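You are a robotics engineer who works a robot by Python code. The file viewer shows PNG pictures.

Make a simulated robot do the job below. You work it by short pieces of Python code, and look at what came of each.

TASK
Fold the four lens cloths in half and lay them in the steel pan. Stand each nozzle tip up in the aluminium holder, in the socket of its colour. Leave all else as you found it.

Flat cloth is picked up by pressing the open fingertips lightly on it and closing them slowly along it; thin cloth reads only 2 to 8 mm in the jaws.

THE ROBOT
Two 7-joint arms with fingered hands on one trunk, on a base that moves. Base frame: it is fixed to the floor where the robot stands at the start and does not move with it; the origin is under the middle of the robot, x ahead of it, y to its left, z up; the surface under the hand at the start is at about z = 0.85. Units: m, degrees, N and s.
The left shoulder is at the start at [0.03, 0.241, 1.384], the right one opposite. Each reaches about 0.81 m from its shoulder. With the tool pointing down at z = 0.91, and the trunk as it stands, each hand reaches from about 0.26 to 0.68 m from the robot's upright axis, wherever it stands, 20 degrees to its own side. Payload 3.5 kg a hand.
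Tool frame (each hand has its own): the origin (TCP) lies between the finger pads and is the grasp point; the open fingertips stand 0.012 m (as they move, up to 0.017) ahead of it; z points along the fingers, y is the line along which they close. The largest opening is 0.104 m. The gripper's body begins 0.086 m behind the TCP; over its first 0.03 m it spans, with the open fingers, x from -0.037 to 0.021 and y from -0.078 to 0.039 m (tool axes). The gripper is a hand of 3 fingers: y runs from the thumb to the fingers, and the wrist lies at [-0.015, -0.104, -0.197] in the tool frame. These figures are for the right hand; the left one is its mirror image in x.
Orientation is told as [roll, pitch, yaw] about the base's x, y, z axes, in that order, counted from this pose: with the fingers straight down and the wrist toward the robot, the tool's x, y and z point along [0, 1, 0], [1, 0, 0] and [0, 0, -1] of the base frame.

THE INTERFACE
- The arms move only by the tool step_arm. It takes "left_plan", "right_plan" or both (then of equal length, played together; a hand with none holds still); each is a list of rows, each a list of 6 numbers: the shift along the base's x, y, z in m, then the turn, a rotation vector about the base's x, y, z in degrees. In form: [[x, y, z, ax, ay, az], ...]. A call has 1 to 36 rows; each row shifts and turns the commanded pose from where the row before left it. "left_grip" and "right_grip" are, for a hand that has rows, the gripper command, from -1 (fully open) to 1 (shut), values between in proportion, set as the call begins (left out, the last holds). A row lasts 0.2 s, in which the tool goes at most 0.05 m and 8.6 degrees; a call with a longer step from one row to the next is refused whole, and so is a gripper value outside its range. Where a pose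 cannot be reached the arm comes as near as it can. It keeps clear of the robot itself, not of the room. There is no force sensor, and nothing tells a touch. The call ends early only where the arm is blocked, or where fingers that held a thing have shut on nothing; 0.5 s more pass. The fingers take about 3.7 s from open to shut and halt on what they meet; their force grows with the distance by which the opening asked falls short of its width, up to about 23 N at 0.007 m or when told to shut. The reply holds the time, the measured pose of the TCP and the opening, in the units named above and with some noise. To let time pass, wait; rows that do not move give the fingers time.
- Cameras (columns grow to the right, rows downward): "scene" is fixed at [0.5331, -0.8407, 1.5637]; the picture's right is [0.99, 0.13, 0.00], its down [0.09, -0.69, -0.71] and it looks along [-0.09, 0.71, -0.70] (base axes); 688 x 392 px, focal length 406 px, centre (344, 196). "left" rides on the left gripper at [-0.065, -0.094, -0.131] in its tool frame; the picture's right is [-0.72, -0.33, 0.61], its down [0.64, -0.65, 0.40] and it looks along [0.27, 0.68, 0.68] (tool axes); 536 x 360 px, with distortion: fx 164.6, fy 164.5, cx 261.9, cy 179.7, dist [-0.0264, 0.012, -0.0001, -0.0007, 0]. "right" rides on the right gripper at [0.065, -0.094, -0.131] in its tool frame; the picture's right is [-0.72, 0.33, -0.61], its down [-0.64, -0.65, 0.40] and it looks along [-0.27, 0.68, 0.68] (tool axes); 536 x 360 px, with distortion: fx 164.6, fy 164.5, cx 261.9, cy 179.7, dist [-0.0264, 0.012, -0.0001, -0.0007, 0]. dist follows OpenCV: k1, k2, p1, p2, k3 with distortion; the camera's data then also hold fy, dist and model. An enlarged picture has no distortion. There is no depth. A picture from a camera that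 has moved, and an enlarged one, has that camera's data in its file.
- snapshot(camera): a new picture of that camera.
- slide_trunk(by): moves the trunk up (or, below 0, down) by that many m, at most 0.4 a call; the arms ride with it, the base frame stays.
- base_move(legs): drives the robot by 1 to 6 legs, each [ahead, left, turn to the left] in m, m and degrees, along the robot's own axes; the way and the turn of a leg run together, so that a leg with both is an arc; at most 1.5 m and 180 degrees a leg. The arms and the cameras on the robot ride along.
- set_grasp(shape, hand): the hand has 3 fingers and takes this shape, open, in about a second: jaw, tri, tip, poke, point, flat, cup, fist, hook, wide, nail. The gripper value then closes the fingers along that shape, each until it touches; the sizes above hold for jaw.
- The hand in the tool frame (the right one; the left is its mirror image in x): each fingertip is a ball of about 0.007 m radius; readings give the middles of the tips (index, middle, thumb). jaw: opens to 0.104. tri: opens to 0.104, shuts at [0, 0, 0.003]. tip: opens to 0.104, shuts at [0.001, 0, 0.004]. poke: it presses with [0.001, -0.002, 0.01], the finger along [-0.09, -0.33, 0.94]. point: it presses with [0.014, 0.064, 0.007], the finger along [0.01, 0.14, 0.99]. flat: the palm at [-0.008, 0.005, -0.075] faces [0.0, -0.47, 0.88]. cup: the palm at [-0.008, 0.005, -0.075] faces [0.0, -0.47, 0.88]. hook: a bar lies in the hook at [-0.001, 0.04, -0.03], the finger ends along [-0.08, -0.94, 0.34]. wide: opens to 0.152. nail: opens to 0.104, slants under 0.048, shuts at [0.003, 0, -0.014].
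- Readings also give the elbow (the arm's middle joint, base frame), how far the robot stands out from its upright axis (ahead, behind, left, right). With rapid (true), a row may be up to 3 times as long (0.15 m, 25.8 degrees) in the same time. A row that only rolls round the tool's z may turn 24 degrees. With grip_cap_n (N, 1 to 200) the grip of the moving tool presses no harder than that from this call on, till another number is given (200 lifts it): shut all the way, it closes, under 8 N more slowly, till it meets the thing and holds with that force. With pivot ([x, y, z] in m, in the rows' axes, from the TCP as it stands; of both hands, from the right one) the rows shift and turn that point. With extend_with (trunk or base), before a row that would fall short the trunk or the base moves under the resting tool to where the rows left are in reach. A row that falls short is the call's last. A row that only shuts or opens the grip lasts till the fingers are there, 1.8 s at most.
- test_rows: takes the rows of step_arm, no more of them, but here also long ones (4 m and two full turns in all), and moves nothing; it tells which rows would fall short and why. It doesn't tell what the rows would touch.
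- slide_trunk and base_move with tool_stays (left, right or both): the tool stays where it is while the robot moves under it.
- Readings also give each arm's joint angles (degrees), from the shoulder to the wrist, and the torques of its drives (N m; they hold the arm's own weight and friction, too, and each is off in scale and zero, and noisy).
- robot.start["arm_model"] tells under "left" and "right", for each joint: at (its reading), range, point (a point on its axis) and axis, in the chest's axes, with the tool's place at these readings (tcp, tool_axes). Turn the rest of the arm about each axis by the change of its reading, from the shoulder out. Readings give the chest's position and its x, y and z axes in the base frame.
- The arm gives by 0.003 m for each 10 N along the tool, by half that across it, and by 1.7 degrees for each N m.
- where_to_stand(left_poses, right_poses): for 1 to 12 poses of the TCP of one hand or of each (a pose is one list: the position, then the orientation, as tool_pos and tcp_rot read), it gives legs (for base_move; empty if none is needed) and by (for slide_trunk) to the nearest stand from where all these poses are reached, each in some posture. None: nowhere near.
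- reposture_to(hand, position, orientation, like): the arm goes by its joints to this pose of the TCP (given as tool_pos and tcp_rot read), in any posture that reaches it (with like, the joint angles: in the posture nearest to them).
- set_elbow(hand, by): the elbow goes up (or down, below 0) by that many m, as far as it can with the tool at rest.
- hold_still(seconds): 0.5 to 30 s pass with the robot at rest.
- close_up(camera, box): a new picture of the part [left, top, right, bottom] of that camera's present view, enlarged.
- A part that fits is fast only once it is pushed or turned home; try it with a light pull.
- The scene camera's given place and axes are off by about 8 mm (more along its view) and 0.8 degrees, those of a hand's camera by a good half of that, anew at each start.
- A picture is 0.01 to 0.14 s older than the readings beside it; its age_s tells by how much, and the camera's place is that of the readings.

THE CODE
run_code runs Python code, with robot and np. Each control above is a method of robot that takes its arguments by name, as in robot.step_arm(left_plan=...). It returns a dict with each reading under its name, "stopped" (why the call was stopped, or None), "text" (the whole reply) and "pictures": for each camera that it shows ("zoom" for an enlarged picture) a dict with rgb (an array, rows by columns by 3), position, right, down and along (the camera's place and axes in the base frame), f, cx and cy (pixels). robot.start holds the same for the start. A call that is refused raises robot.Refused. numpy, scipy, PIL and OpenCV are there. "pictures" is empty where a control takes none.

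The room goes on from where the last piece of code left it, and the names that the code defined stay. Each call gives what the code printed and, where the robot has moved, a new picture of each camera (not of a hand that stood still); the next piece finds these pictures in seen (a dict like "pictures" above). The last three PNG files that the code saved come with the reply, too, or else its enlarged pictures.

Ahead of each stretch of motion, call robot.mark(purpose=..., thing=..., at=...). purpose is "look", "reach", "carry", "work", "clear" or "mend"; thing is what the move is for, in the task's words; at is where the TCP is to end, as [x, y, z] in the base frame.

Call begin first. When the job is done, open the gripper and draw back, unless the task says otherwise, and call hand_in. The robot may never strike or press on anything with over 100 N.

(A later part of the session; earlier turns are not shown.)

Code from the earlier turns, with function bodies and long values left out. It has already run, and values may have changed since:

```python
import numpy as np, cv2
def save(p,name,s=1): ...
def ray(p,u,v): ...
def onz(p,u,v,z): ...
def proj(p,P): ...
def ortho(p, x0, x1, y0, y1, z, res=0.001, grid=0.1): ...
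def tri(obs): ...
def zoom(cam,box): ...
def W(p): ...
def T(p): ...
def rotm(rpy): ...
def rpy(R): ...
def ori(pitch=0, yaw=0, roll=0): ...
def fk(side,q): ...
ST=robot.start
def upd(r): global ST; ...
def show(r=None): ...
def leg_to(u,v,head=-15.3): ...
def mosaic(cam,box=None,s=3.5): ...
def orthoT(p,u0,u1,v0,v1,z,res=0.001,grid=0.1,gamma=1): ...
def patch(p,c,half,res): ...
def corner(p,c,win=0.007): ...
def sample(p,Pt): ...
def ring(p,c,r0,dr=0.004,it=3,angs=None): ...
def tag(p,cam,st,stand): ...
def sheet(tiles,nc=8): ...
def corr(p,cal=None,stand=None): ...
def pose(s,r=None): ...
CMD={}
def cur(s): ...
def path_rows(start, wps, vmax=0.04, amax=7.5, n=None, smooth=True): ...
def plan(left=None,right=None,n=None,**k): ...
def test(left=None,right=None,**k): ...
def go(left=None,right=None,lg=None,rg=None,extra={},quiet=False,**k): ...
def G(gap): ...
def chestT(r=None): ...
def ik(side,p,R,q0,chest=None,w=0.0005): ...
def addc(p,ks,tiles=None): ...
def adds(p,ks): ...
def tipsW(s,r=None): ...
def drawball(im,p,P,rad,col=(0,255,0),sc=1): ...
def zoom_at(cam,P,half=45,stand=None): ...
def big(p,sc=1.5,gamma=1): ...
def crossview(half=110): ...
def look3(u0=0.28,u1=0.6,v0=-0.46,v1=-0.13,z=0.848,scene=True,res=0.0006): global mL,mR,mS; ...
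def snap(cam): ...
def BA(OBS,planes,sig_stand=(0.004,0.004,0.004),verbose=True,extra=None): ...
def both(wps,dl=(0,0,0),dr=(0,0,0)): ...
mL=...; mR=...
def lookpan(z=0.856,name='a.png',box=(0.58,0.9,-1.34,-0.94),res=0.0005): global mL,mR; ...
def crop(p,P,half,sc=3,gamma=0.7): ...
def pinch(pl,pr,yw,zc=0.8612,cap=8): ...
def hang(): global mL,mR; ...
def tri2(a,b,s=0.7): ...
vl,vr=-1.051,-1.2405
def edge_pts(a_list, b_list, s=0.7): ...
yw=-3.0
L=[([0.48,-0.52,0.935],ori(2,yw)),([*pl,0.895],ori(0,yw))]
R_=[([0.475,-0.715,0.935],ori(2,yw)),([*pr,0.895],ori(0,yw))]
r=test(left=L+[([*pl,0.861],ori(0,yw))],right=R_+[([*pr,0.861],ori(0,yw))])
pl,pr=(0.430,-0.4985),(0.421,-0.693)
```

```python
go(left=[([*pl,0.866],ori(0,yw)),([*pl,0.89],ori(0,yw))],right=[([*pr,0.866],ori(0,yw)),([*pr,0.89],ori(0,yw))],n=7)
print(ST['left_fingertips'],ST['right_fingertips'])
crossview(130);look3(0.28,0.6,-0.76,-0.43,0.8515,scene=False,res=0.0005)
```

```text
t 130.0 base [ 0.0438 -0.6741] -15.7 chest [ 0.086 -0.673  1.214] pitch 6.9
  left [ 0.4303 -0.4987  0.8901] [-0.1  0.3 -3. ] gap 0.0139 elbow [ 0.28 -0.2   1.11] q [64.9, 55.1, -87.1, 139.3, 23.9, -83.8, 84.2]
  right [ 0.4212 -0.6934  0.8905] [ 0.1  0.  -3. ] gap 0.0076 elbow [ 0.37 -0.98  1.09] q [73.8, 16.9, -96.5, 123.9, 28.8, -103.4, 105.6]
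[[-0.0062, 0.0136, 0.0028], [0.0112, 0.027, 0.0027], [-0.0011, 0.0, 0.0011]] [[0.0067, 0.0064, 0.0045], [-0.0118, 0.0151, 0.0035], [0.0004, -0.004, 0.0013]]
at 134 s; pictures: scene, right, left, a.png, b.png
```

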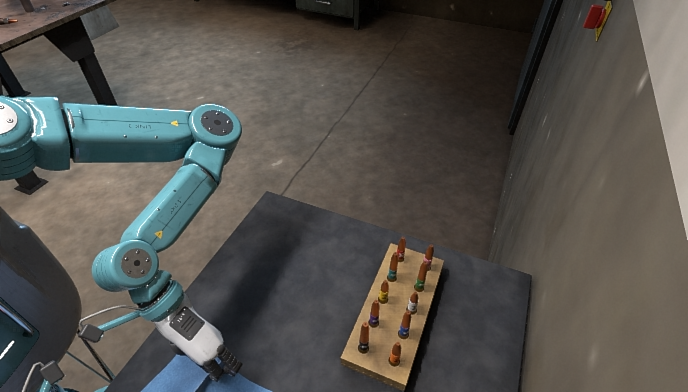

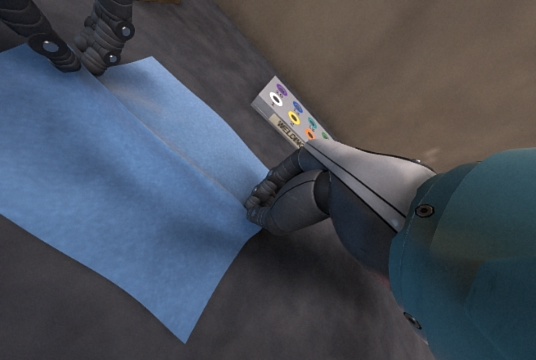

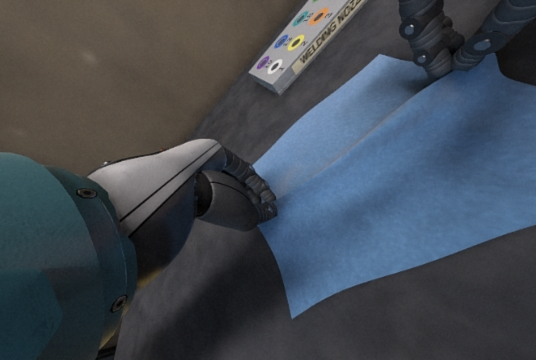

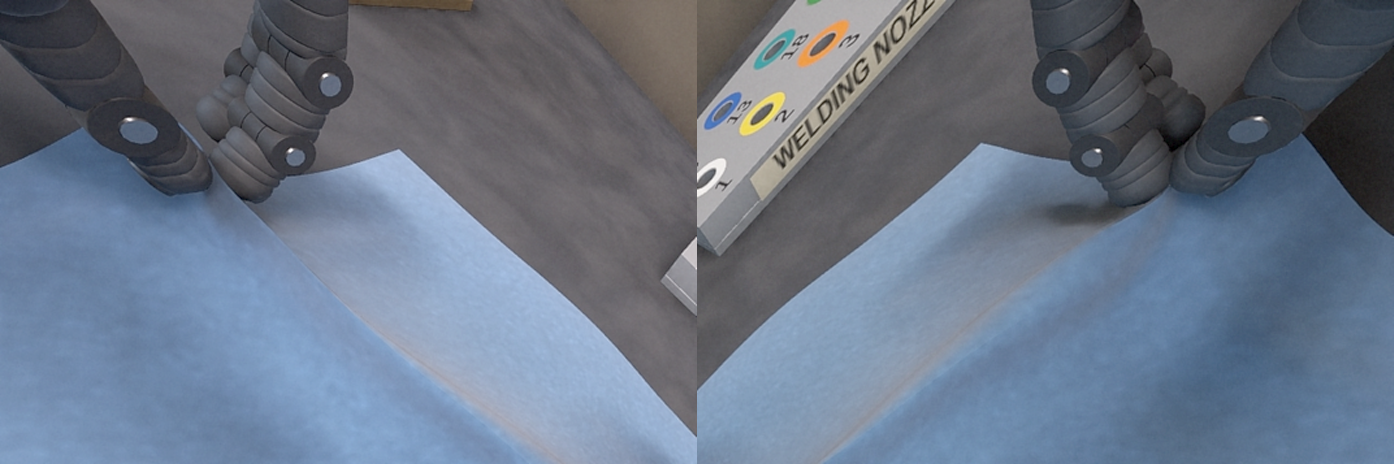

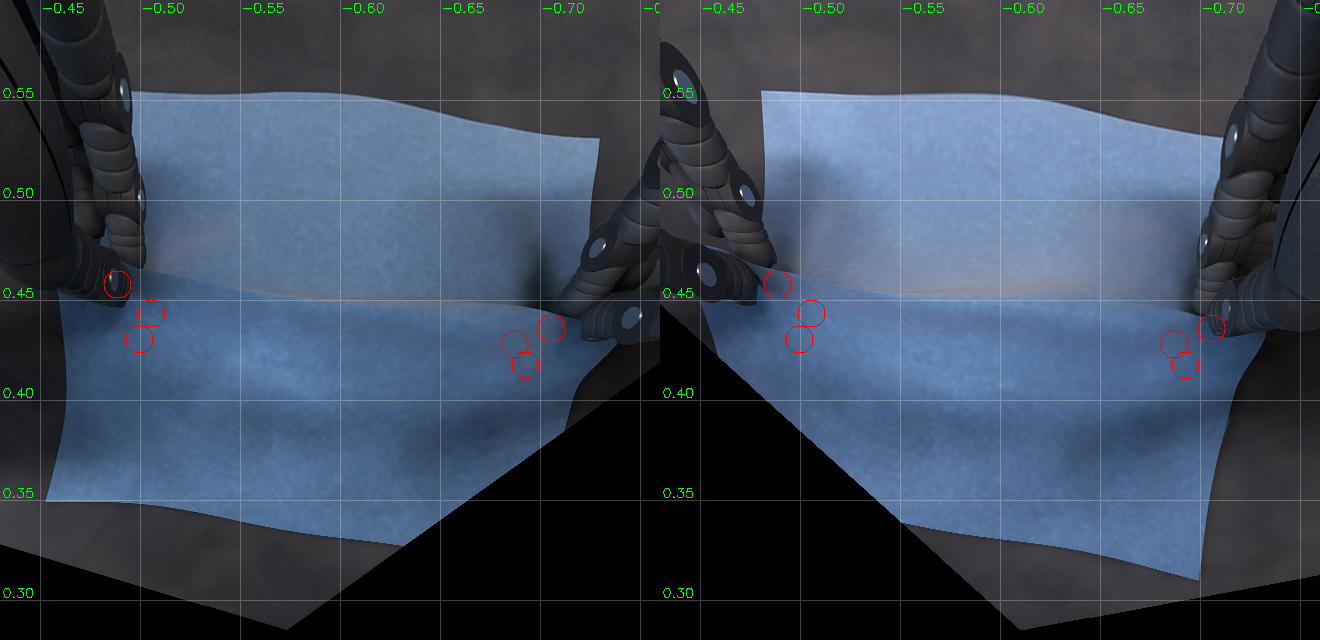

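```python
dl=np.array([-0.007,0,0]);dr=np.array([-0.002,0,0])
L=[([0.445,-0.4985,0.94],ori(3,yw)),([0.475,-0.4985,1.0],ori(6,-2)),([0.513,-0.4985,1.045],ori(9))]
R_=[([0.439,-0.693,0.94],ori(3,yw)),([0.474,-0.6933,1.0],ori(6,-2)),([0.518,-0.6935,1.045],ori(9))]
r=test(left=L,right=R_,vmax=0.022)
if 'every row is in reach' in r['text']:
    robot.mark(purpose='carry',thing='blue lens cloth',at=list(W([0.518,-0.6935,1.045])))
    go(left=L,right=R_,vmax=0.022);print(ST['left_fingertips'],ST['right_fingertips']);hang();save(zoom('scene',[130,270,330,392]),'c.png',1.3)
```

```text
10 rows: every row is in reach
left fingertips at the last pose, as now bent (base frame): [[0.375, -0.626, 1.045], [0.392, -0.613, 1.047], [0.363, -0.618, 1.044]]
right fingertips at the last pose, as now bent (base frame): [[0.324, -0.802, 1.042], [0.329, -0.821, 1.045], [0.312, -0.806, 1.044]]
STOPPED: stopped in row 2 (right hand): the held thing left the tool; the commanded pose is now the measured one
off target left time_s: 135.1
left_tool_pos: [0.287, -0.595, 0.9046]
left_tcp_rot: [-0.1, -0.8, -18.2]
left_finger_gap: 0.0139
left_shape: jaw
left_fingertips: [[-0.0062, 0.0136, 0.0028], [0.0112, 0.027, 0.0027], [-0.0013, 0.001, 0.001]]
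left_joint angles: [66.1, 55.6, -85.7, 140.7, 25.1, -85.0, 83.8]
left_joint torques: [8.83, 1.81, 5.66, 2.42, -0.45, 0.13, -0.16]
left_elbow: [0.215, -0.268, 1.114]
right_tool_po
off target right time_s: 135.1
left_tool_pos: [0.287, -0.595, 0.9046]
left_tcp_rot: [-0.1, -0.8, -18.2]
left_finger_gap: 0.0139
left_shape: jaw
left_fingertips: [[-0.0062, 0.0136, 0.0028], [0.0112, 0.027, 0.0027], [-0.0013, 0.001, 0.001]]
left_joint angles: [66.1, 55.6, -85.7, 140.7, 25.1, -85.0, 83.8]
left_joint torques: [8.83, 1.81, 5.66, 2.42, -0.45, 0.13, -0.16]
left_elbow: [0.215, -0.268, 1.114]
right_tool_po
t 135.1 base [ 0.0438 -0.6741] -15.7 chest [ 0.086 -0.674  1.214] pitch 6.9
  left [ 0.4338 -0.4982  0.9046] [-0.1 -0.8 -2.9] gap 0.0139 elbow [ 0.28 -0.2   1.11] q [66.1, 55.6, -85.7, 140.7, 25.1, -85.0, 83.8]
  right [ 0.4261 -0.6938  0.9054] [-0.1 -0.6 -3.1] gap 0.0 elbow [ 0.38 -0.98  1.1 ] q [75.0, 16.8, -94.7, 124.5, 30.3, -104.8, 104.7]
[[-0.0062, 0.0136, 0.0028], [0.0112, 0.027, 0.0027], [-0.0013, 0.001, 0.001]] [[0.0063, 0.0046, 0.0044], [-0.0108, 0.0081, 0.0035], [-0.0006, -0.0056, 0.0029]]
at 135 s; pictures: scene, right, left, a.png, b.png, c.png
```

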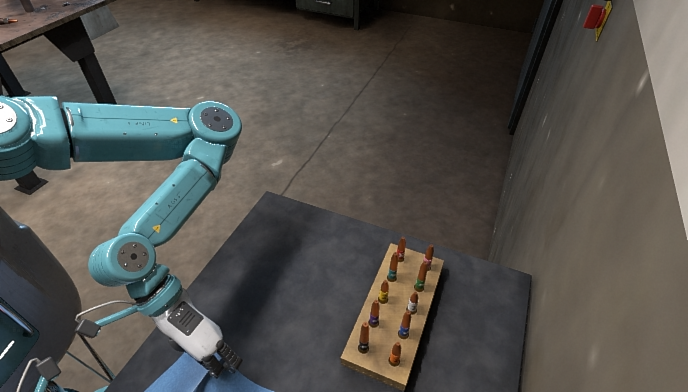

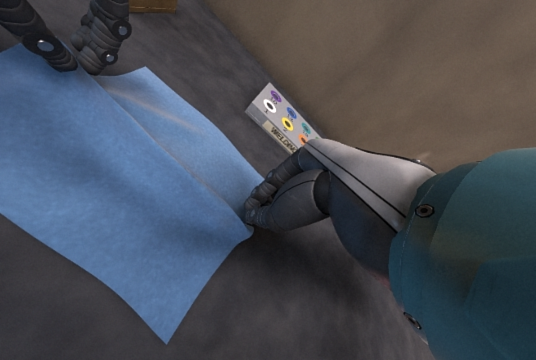

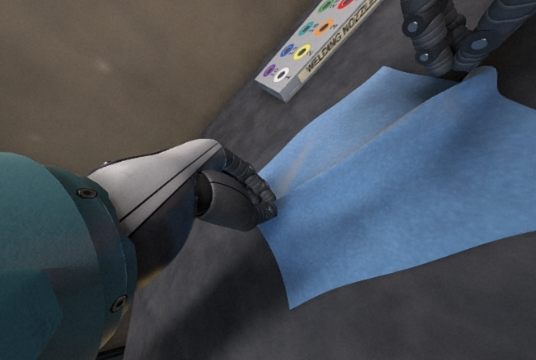

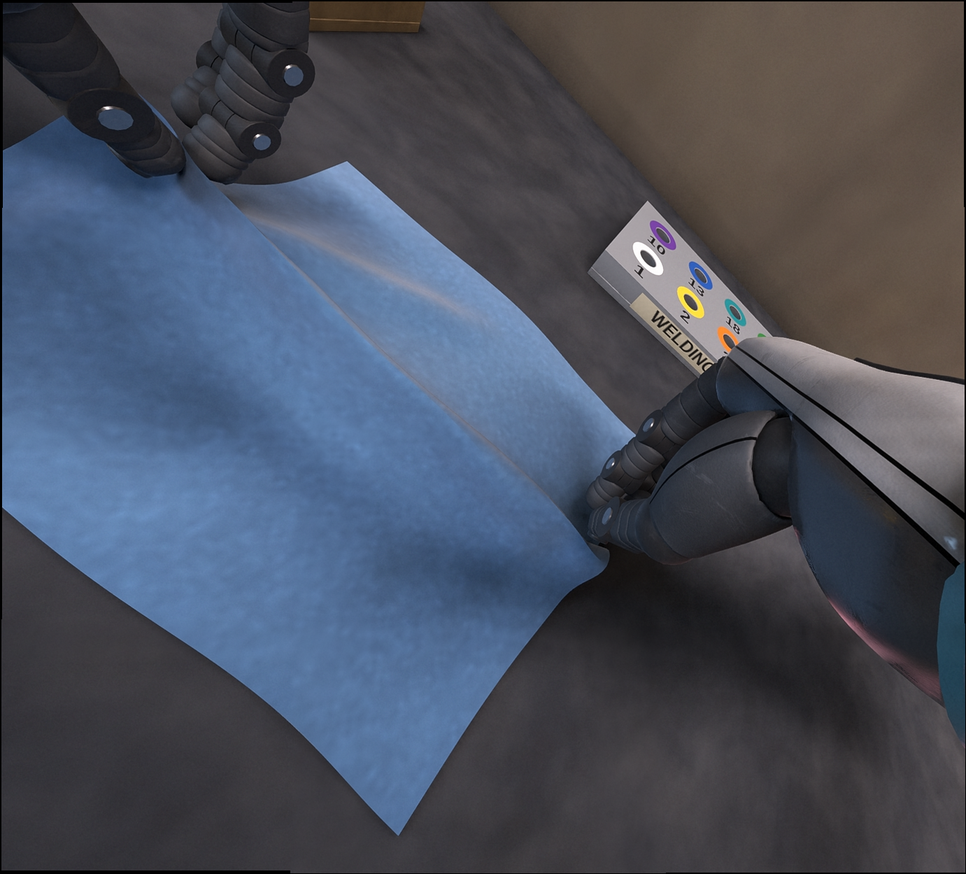

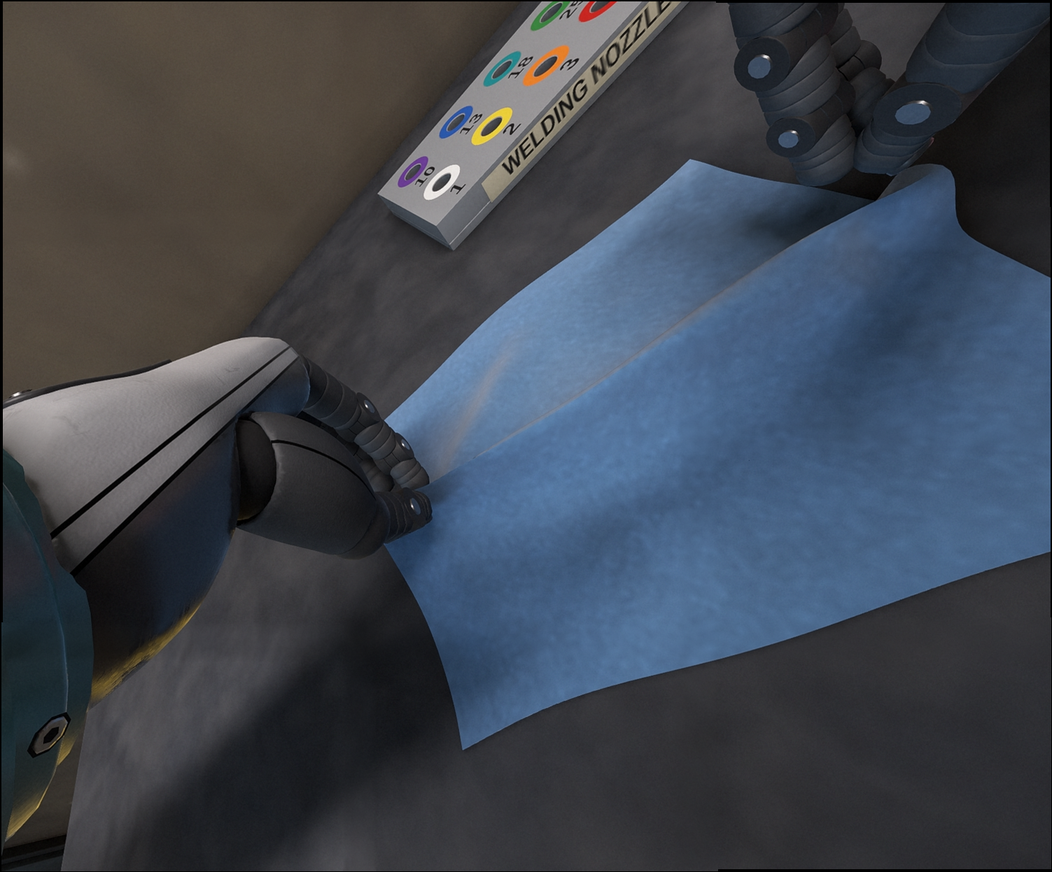

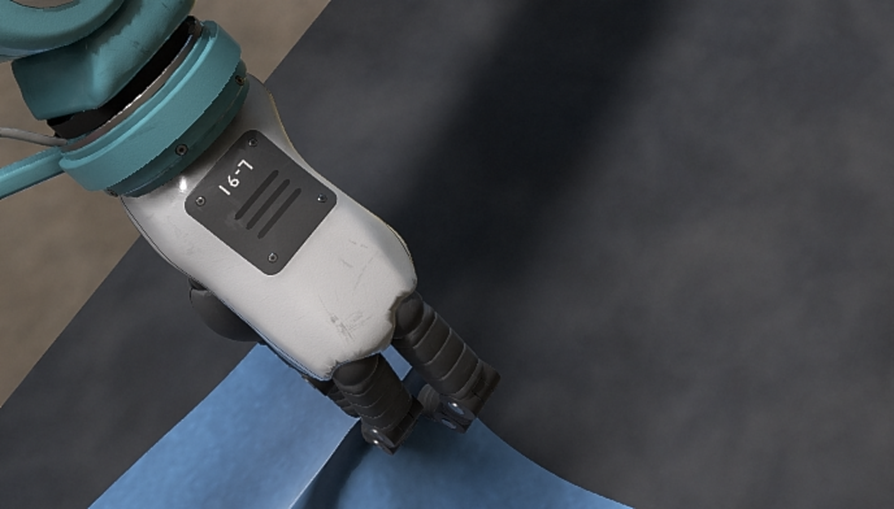

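```python
look3(0.28,0.6,-0.76,-0.43,0.8515,scene=False,res=0.0005);crossview(130)
hang_=None
P,e=tri([(corr(mR),*proj(corr(mR),W([0.41,-0.70,0.875]))),(corr(mL),*proj(corr(mL),W([0.41,-0.70,0.875])))])
c2=crop(mL,[0.41,-0.70,0.875],190,2);c3=crop(mR,[0.41,-0.70,0.875],190,2);save(np.hstack([c2['rgb'],c3['rgb']]),'c.png')
```

```text
at 135 s; pictures: b.png, a.png, c.png
```

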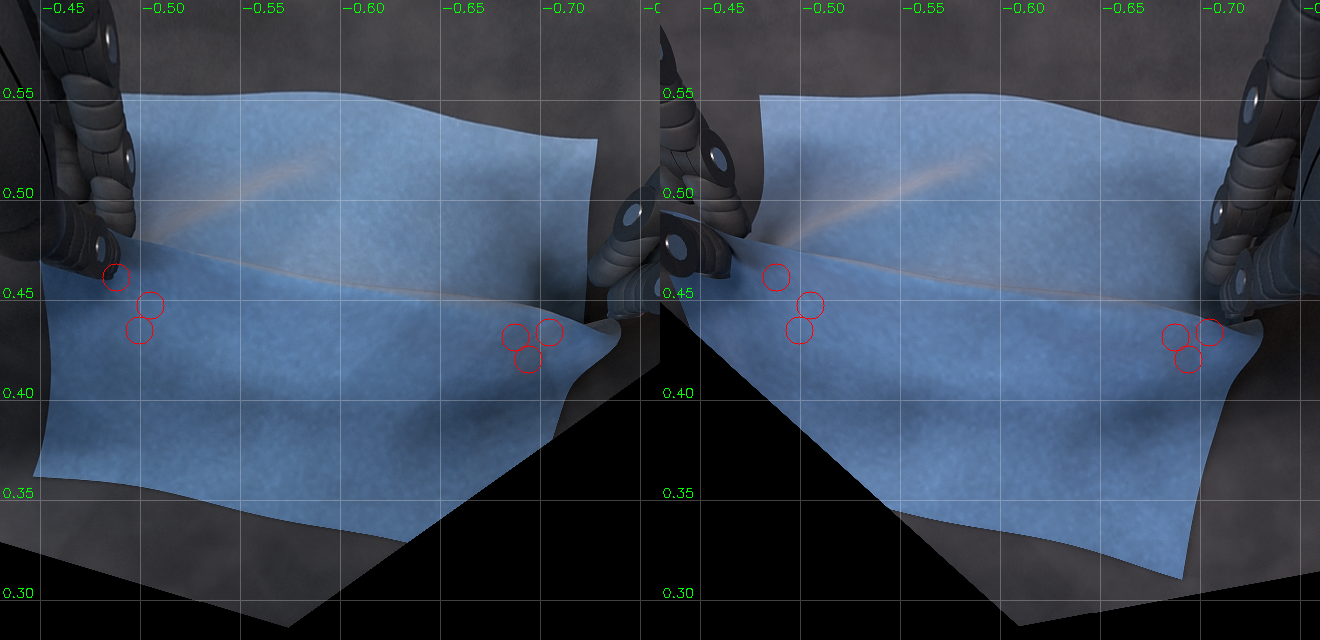

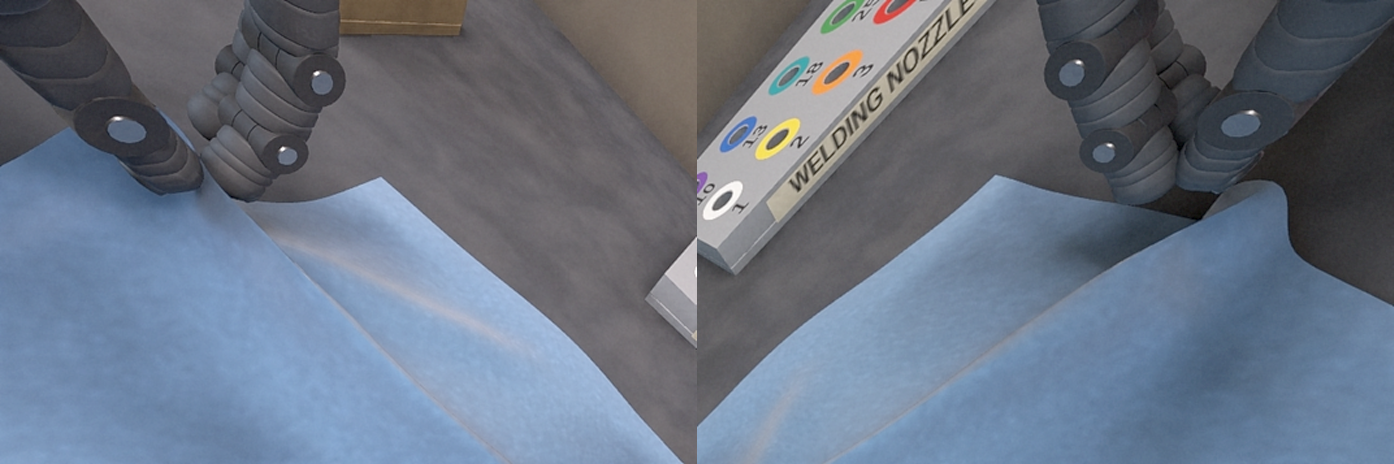

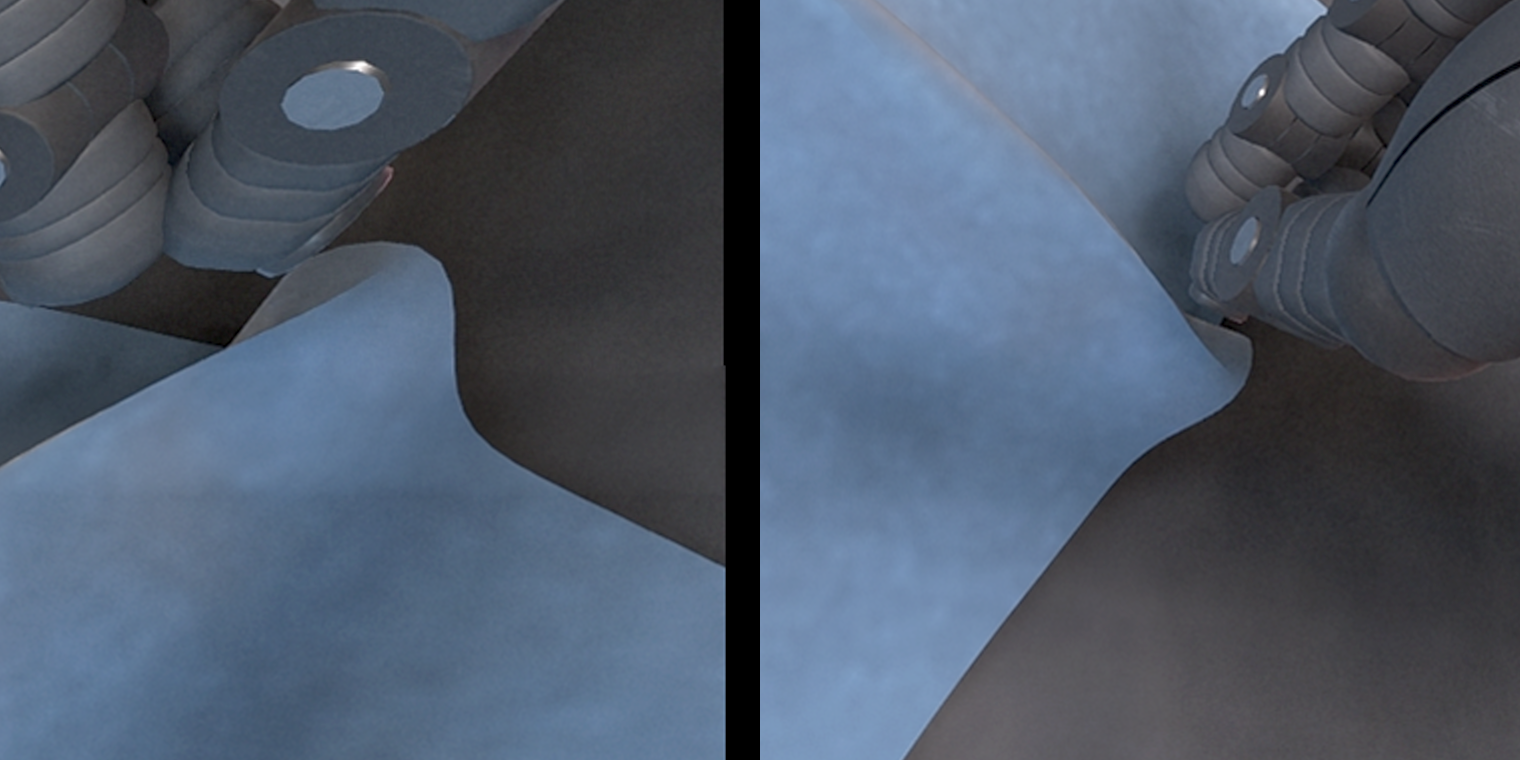

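```python
robot.mark(purpose='mend',thing='blue lens cloth',at=list(W([0.422,-0.688,0.863])))
CMD.clear();pr=(0.422,-0.688);yr=-5
go(right=[([*pr,0.892],ori(0,yr))],n=3,rg=G(0.044),extra=dict(grip_cap_n=200),quiet=True)
go(right=[([*pr,0.8628],ori(0,yr))],n=3)
go(right=[([*pr,0.8632],ori(0,yr))],n=7,rg=1,extra=dict(grip_cap_n=8))
print(ST['left_fingertips'],ST['right_fingertips'])
crossview(100);look3(0.28,0.6,-0.76,-0.43,0.8515,scene=False,res=0.0005)
```

```text
t 137.2 base [ 0.0438 -0.6741] -15.7 chest [ 0.086 -0.674  1.214] pitch 6.9
  left [ 0.434  -0.4983  0.9046] [-0.1 -0.8 -3. ] gap 0.0139 elbow [ 0.28 -0.2   1.11] q [66.1, 55.5, -85.7, 140.6, 25.1, -85.0, 83.8]
  right [ 0.4225 -0.6883  0.8628] [-0.1  0.  -4.7] gap 0.0425 elbow [ 0.37 -0.97  1.08] q [70.4, 15.3, -98.3, 119.5, 25.0, -102.1, 106.5]
t 140.9 base [ 0.0438 -0.6741] -15.7 chest [ 0.086 -0.674  1.214] pitch 6.9
  left [ 0.434  -0.4983  0.9046] [-0.1 -0.8 -3. ] gap 0.0139 elbow [ 0.28 -0.2   1.11] q [66.1, 55.5, -85.7, 140.6, 25.1, -85.0, 83.8]
  right [ 0.4221 -0.6881  0.8635] [-0.2  0.  -4.7] gap 0.0 elbow [ 0.37 -0.97  1.08] q [70.4, 15.3, -98.3, 119.6, 25.1, -102.3, 106.5]
[[-0.0062, 0.0136, 0.0028], [0.0112, 0.027, 0.0027], [-0.0013, 0.001, 0.001]] [[0.0046, 0.0012, 0.0032], [-0.011, 0.0001, 0.0042], [0.0001, -0.0124, 0.0034]]
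at 141 s; pictures: scene, right, a.png, b.png
```

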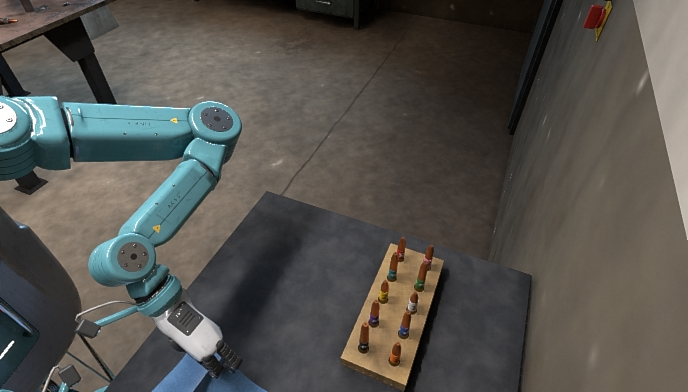

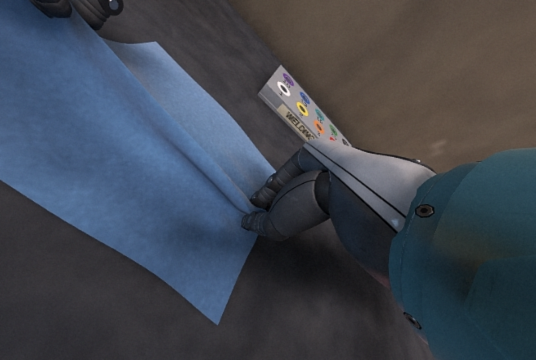

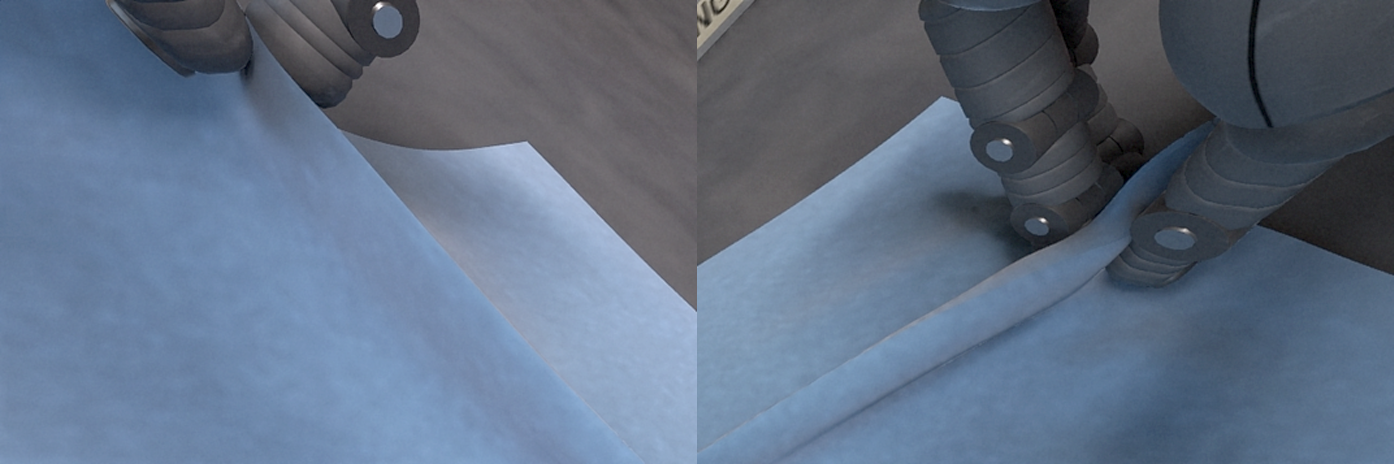

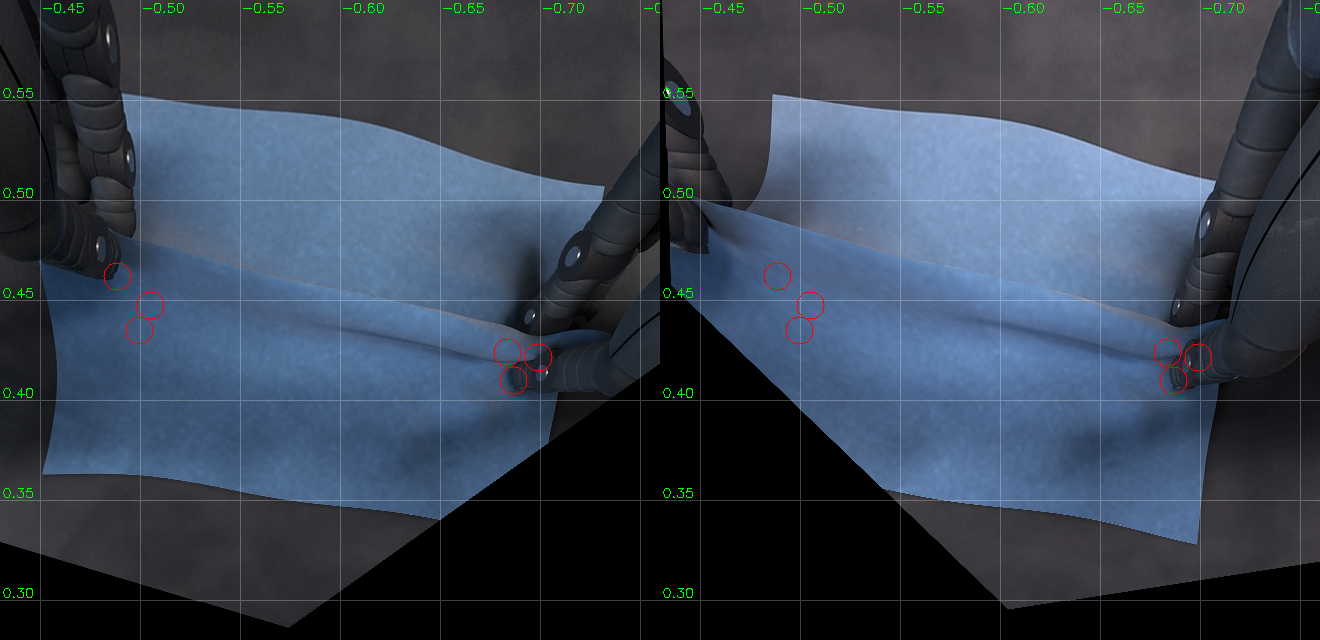

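```python
dl=np.array([-0.007,0,0]);dr=np.array([0.006,0,0])
L=[([0.437,-0.4985,0.915],ori(1,yw)),([0.447,-0.4985,0.95],ori(3,yw)),([0.477,-0.4985,1.0],ori(6,-2)),([0.513,-0.4985,1.04],ori(9))]
R_=[([0.427,-0.689,0.905],ori(1,yr)),([0.443,-0.690,0.95],ori(3,yw)),([0.481,-0.691,1.0],ori(6,-2)),([0.526,-0.6915,1.04],ori(9))]
# both hands keep step: same number of rows for each leg
def plan_sync(L,R_,ns):
    pl={'left_plan':[],'right_plan':[]};st={s:cur(s) for s in('left','right')}
    for a,b,n in zip(L,R_,ns):
        for s,w in(('left',a),('right',b)):
            e=(W(w[0]),w[1]);pl[s+'_plan']+=path_rows(st[s],[e],n=n,smooth=False);st[s]=e
    return pl,st
pl_,end=plan_sync(L,R_,[3,2,3,3])
r=robot.test_rows(**pl_);print(r['text'][:200])
if 'every row is in reach' in r['text']:
    robot.mark(purpose='carry',thing='blue lens cloth',at=list(W([0.526,-0.6915,1.04])))
    upd(robot.step_arm(**pl_));CMD.clear();show();print(ST['left_fingertips'],ST['right_fingertips']);hang()
```

```text
every row is in reach
left fingertips at the last pose, as now bent (base frame): [[0.375, -0.625, 1.039], [0.392, -0.612, 1.041], [0.364, -0.617, 1.039]]
right fingertips at the last pose, as now ben
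t 143.6 base [ 0.0438 -0.6741] -15.7 chest [ 0.086 -0.674  1.214] pitch 6.9
  left [ 0.5126 -0.4985  1.0404] [-0.  -8.8 -0.1] gap 0.0139 elbow [ 0.31 -0.22  1.17] q [82.2, 51.5, -71.9, 135.0, 42.8, -92.2, 76.8]
  right [ 0.5263 -0.6917  1.0401] [-0.1 -8.9  0.2] gap 0.0 elbow [ 0.4  -0.99  1.19] q [92.1, 18.4, -83.9, 116.2, 41.7, -99.1, 90.1]
[[-0.0062, 0.0136, 0.0028], [0.0112, 0.027, 0.0027], [-0.0004, 0.0006, 0.0009]] [[0.006, 0.0, 0.0029], [-0.0103, -0.0013, 0.0041], [-0.0015, -0.0132, 0.0037]]
at 146 s; pictures: scene, right, left, a.png, b.png
```

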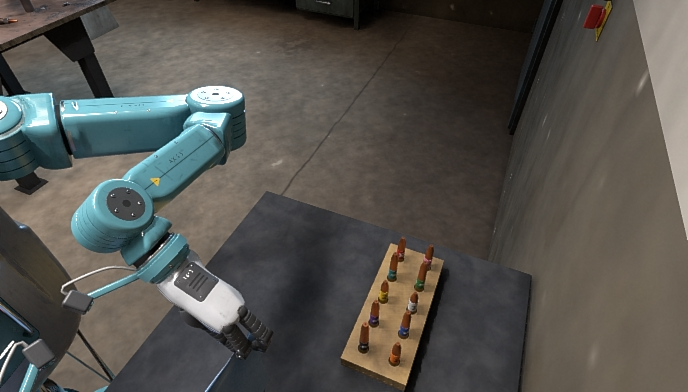

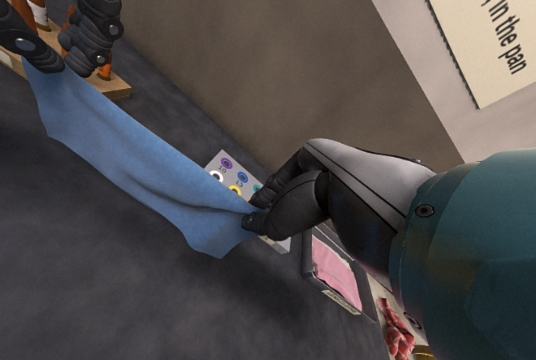

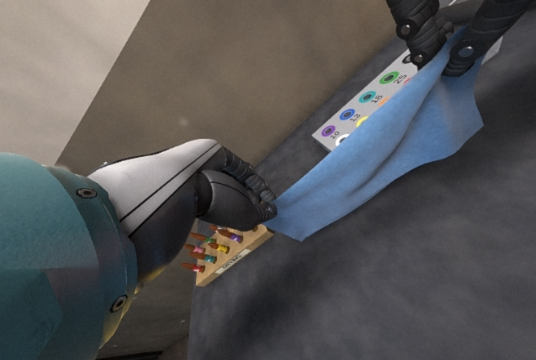

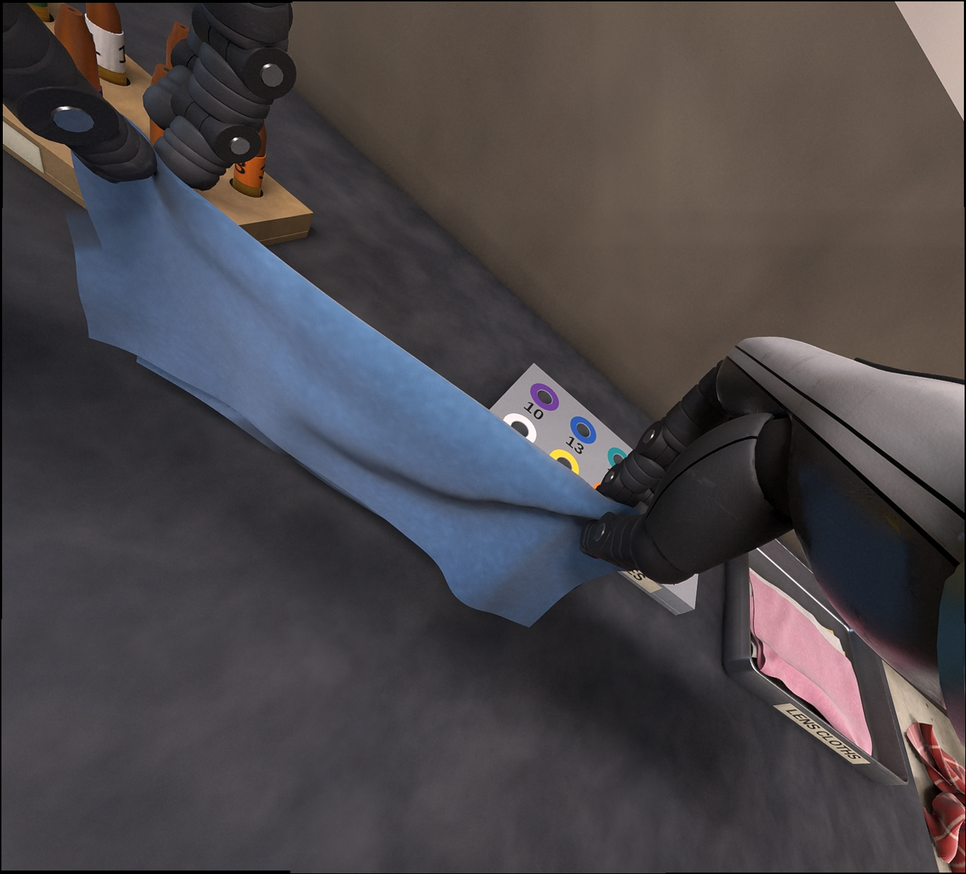

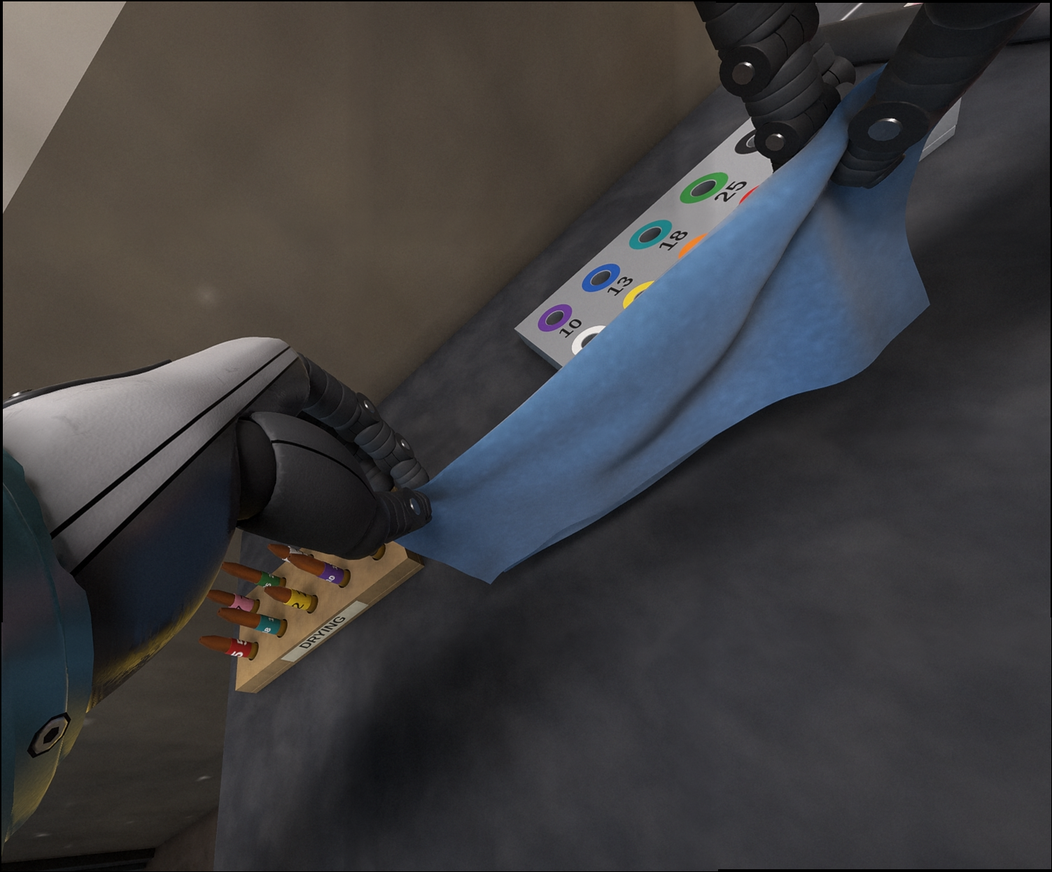

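```python
robot.mark(purpose='carry',thing='blue lens cloth',at=list(W([0.69,-1.24,0.893])))
CMD.clear();r=upd(robot.base_move(legs=[leg_to(0.042,-1.115)]));show();CURSTAND=4
vl,vr=-1.045,-1.238
wp=[(0.60,-0.995,1.062,15),(0.72,vl,1.058,21),(0.808,vl,1.02,25)]
L=[(np.array([u,v,zz])+dl,ori(pi)) for u,v,zz,pi in wp];R_=[(np.array([u,v+vr-vl,zz])+dr,ori(pi)) for u,v,zz,pi in wp]
r=test(left=L,right=R_,vmax=0.026)
if 'every row is in reach' in r['text'] and not ST['stopped'] and ST['left_finger_gap']>0.005:
    go(left=L,right=R_,vmax=0.026);hang();lookpan(0.866,'c.png')
```

```text
t 148.8 base [ 0.0395 -1.1228] -15.6 chest [ 0.083 -1.121  1.214] pitch 6.9
  left [ 0.5088 -0.9428  1.0402] [ 0.1 -8.9  0.3] gap 0.0139 elbow [ 0.31 -0.66  1.17] q [82.2, 51.6, -71.9, 135.0, 42.5, -92.2, 76.8]
  right [ 0.5231 -1.1363  1.0397] [-0.  -9.   0.6] gap 0.0 elbow [ 0.4  -1.43  1.19] q [92.1, 18.5, -83.9, 116.3, 41.5, -99.1, 90.3]
15 rows: every row is in reach
left fingertips at the last pose, as now bent (base frame): [[0.509, -1.229, 1.023], [0.524, -1.216, 1.029], [0.498, -1.22, 1.019]]
right fingertips at the last pose, as now bent (base frame): [[0.461, -1.405, 1.017], [0.457, -1.419, 1.016], [0.448, -1.408, 1.012]]
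t 152.3 base [ 0.0395 -1.1233] -15.6 chest [ 0.083 -1.122  1.214] pitch 6.9
  left [ 0.8006 -1.0457  1.0197] [ -0.  -25.    0.1] gap 0.0139 elbow [ 0.4  -0.86  1.16] q [85.0, 9.4, -77.4, 53.9, 22.9, -50.9, 62.0]
  right [ 0.8137 -1.2386  1.0199] [  0.  -24.9  -0.1] gap 0.0 elbow [ 0.4  -1.4   1.17] q [89.0, 12.9, -85.6, 51.3, 30.9, -44.4, 62.2]
at 166 s; pictures: scene, right, left, a.png, b.png, c.png
```

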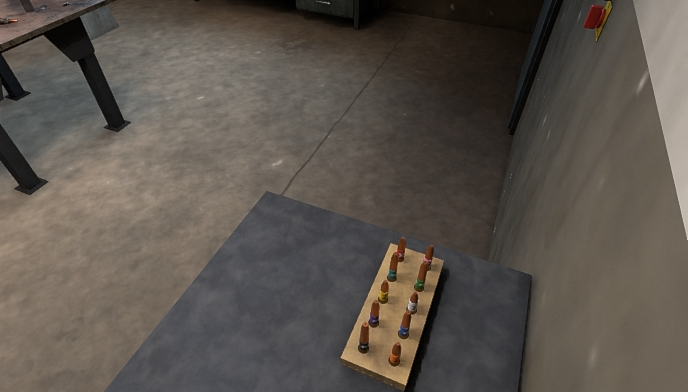

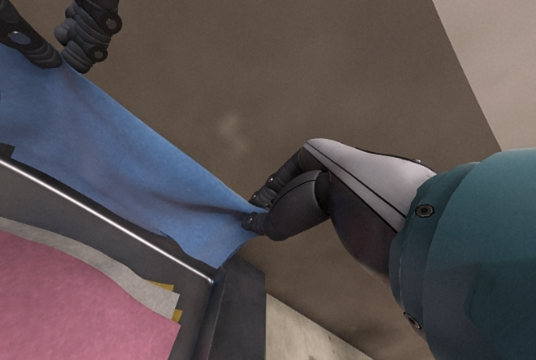

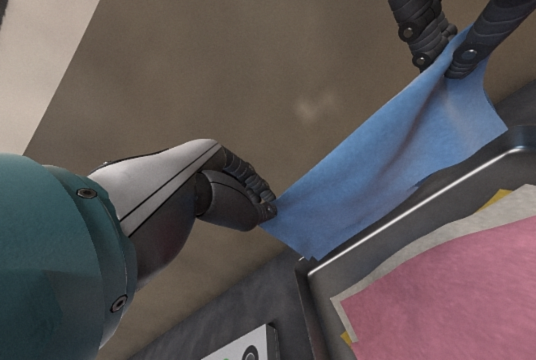

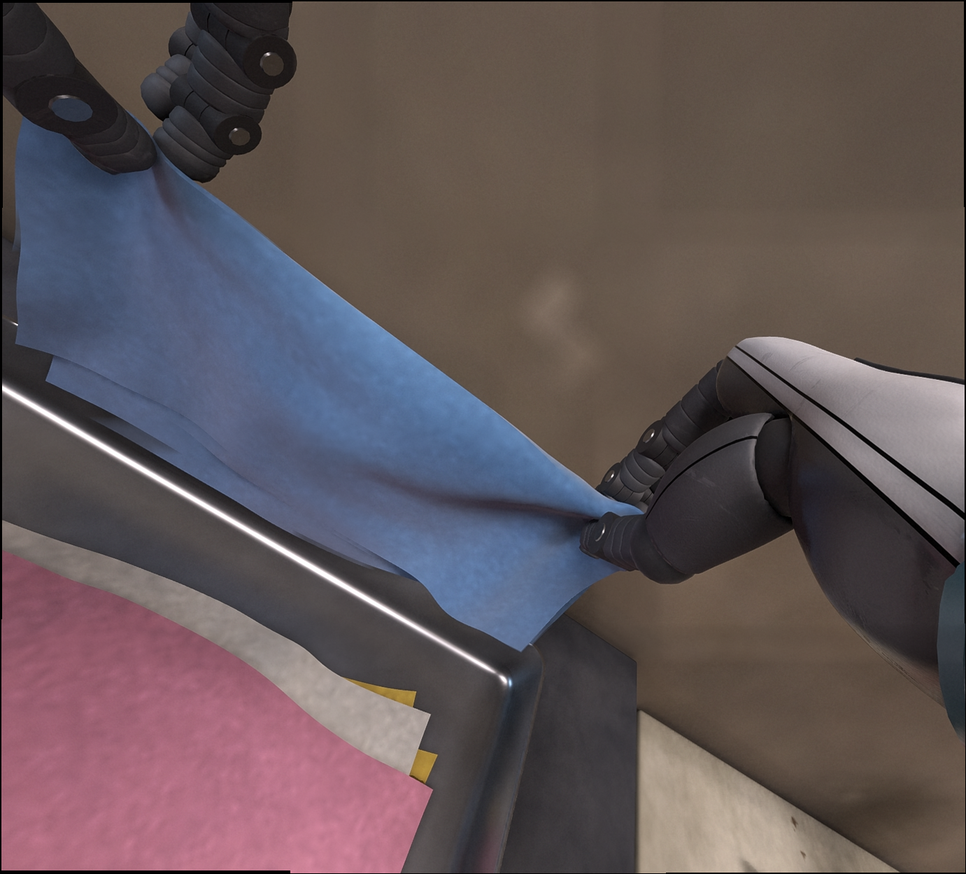

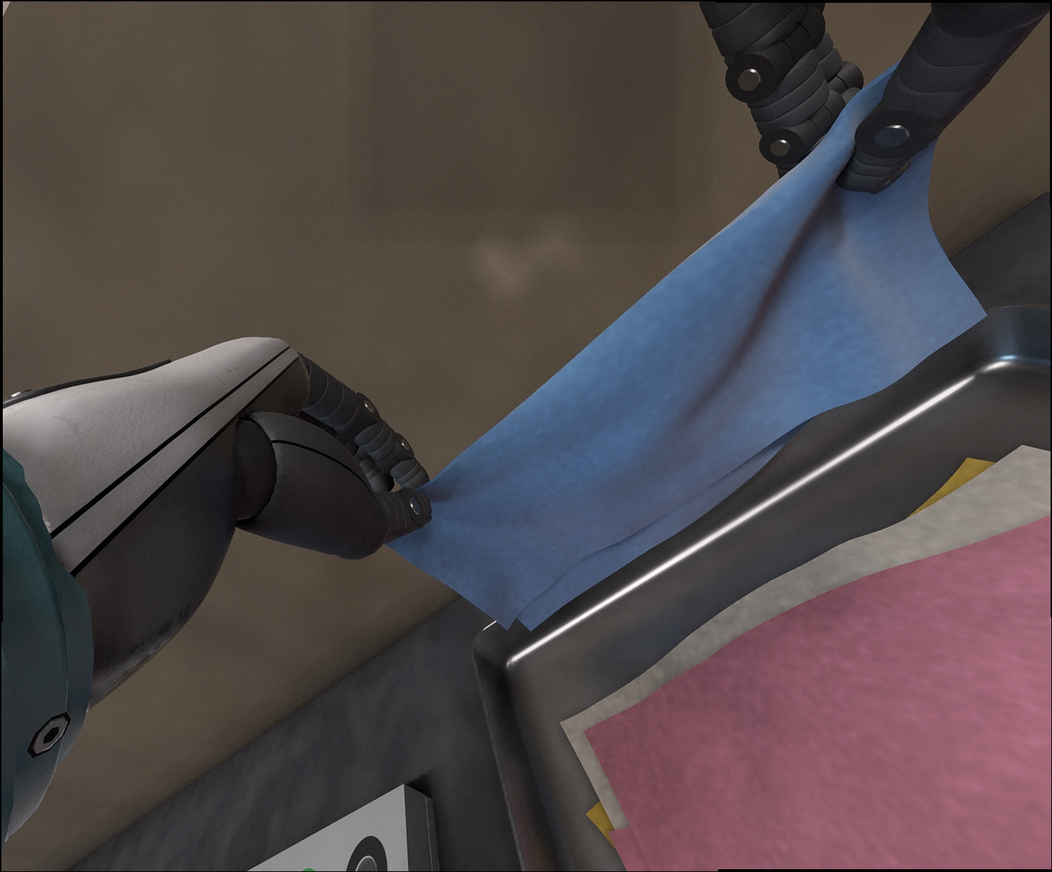

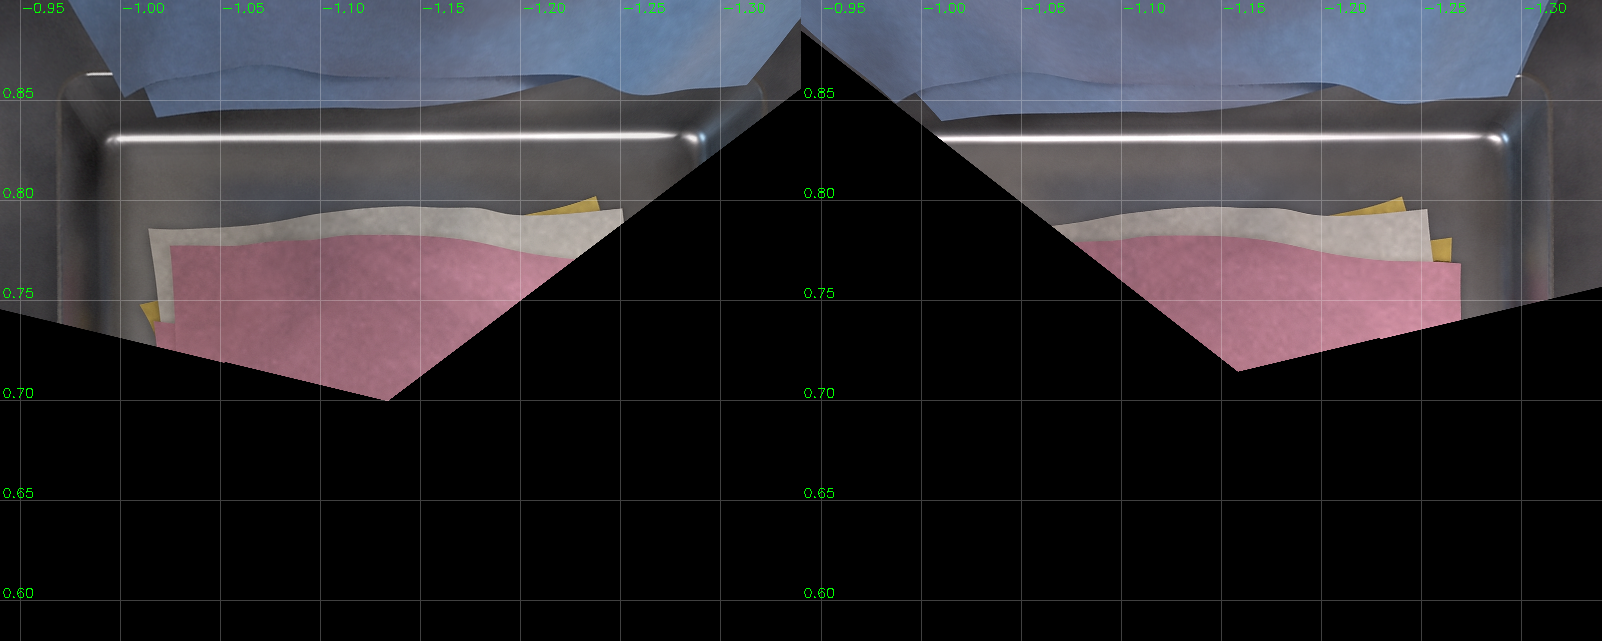

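```python
PL=[(0.803,0.993,25),(0.783,0.973,25),(0.75,0.955,24),(0.715,0.925,19),(0.682,0.897,14)]
PR=[(0.805,0.985,25),(0.783,0.962,25),(0.752,0.945,24),(0.722,0.92,19),(0.692,0.896,14)]
go(left=[(np.array([u,vl,zz])+dl,ori(pi)) for u,zz,pi in PL],right=[(np.array([u,vr,zz])+dr,ori(pi)) for u,zz,pi in PR],vmax=0.018)
lookpan(0.872);save(mR,'b.png',0.6);save(mL,'c.png',0.6)
```

```text
t 169.7 base [ 0.0395 -1.1233] -15.6 chest [ 0.083 -1.122  1.214] pitch 7.0
  left [ 0.6752 -1.0458  0.8968] [ -0.1 -14.    0.2] gap 0.0139 elbow [ 0.37 -0.8   1.09] q [72.3, 21.2, -82.1, 83.3, 18.7, -65.6, 74.5]
  right [ 0.6977 -1.2384  0.8962] [ -0.2 -13.9  -0. ] gap 0.0 elbow [ 0.37 -1.46  1.12] q [77.2, 24.6, -87.7, 79.3, 24.1, -57.9, 74.2]
at 170 s; pictures: scene, right, left, a.png, b.png, c.png
```

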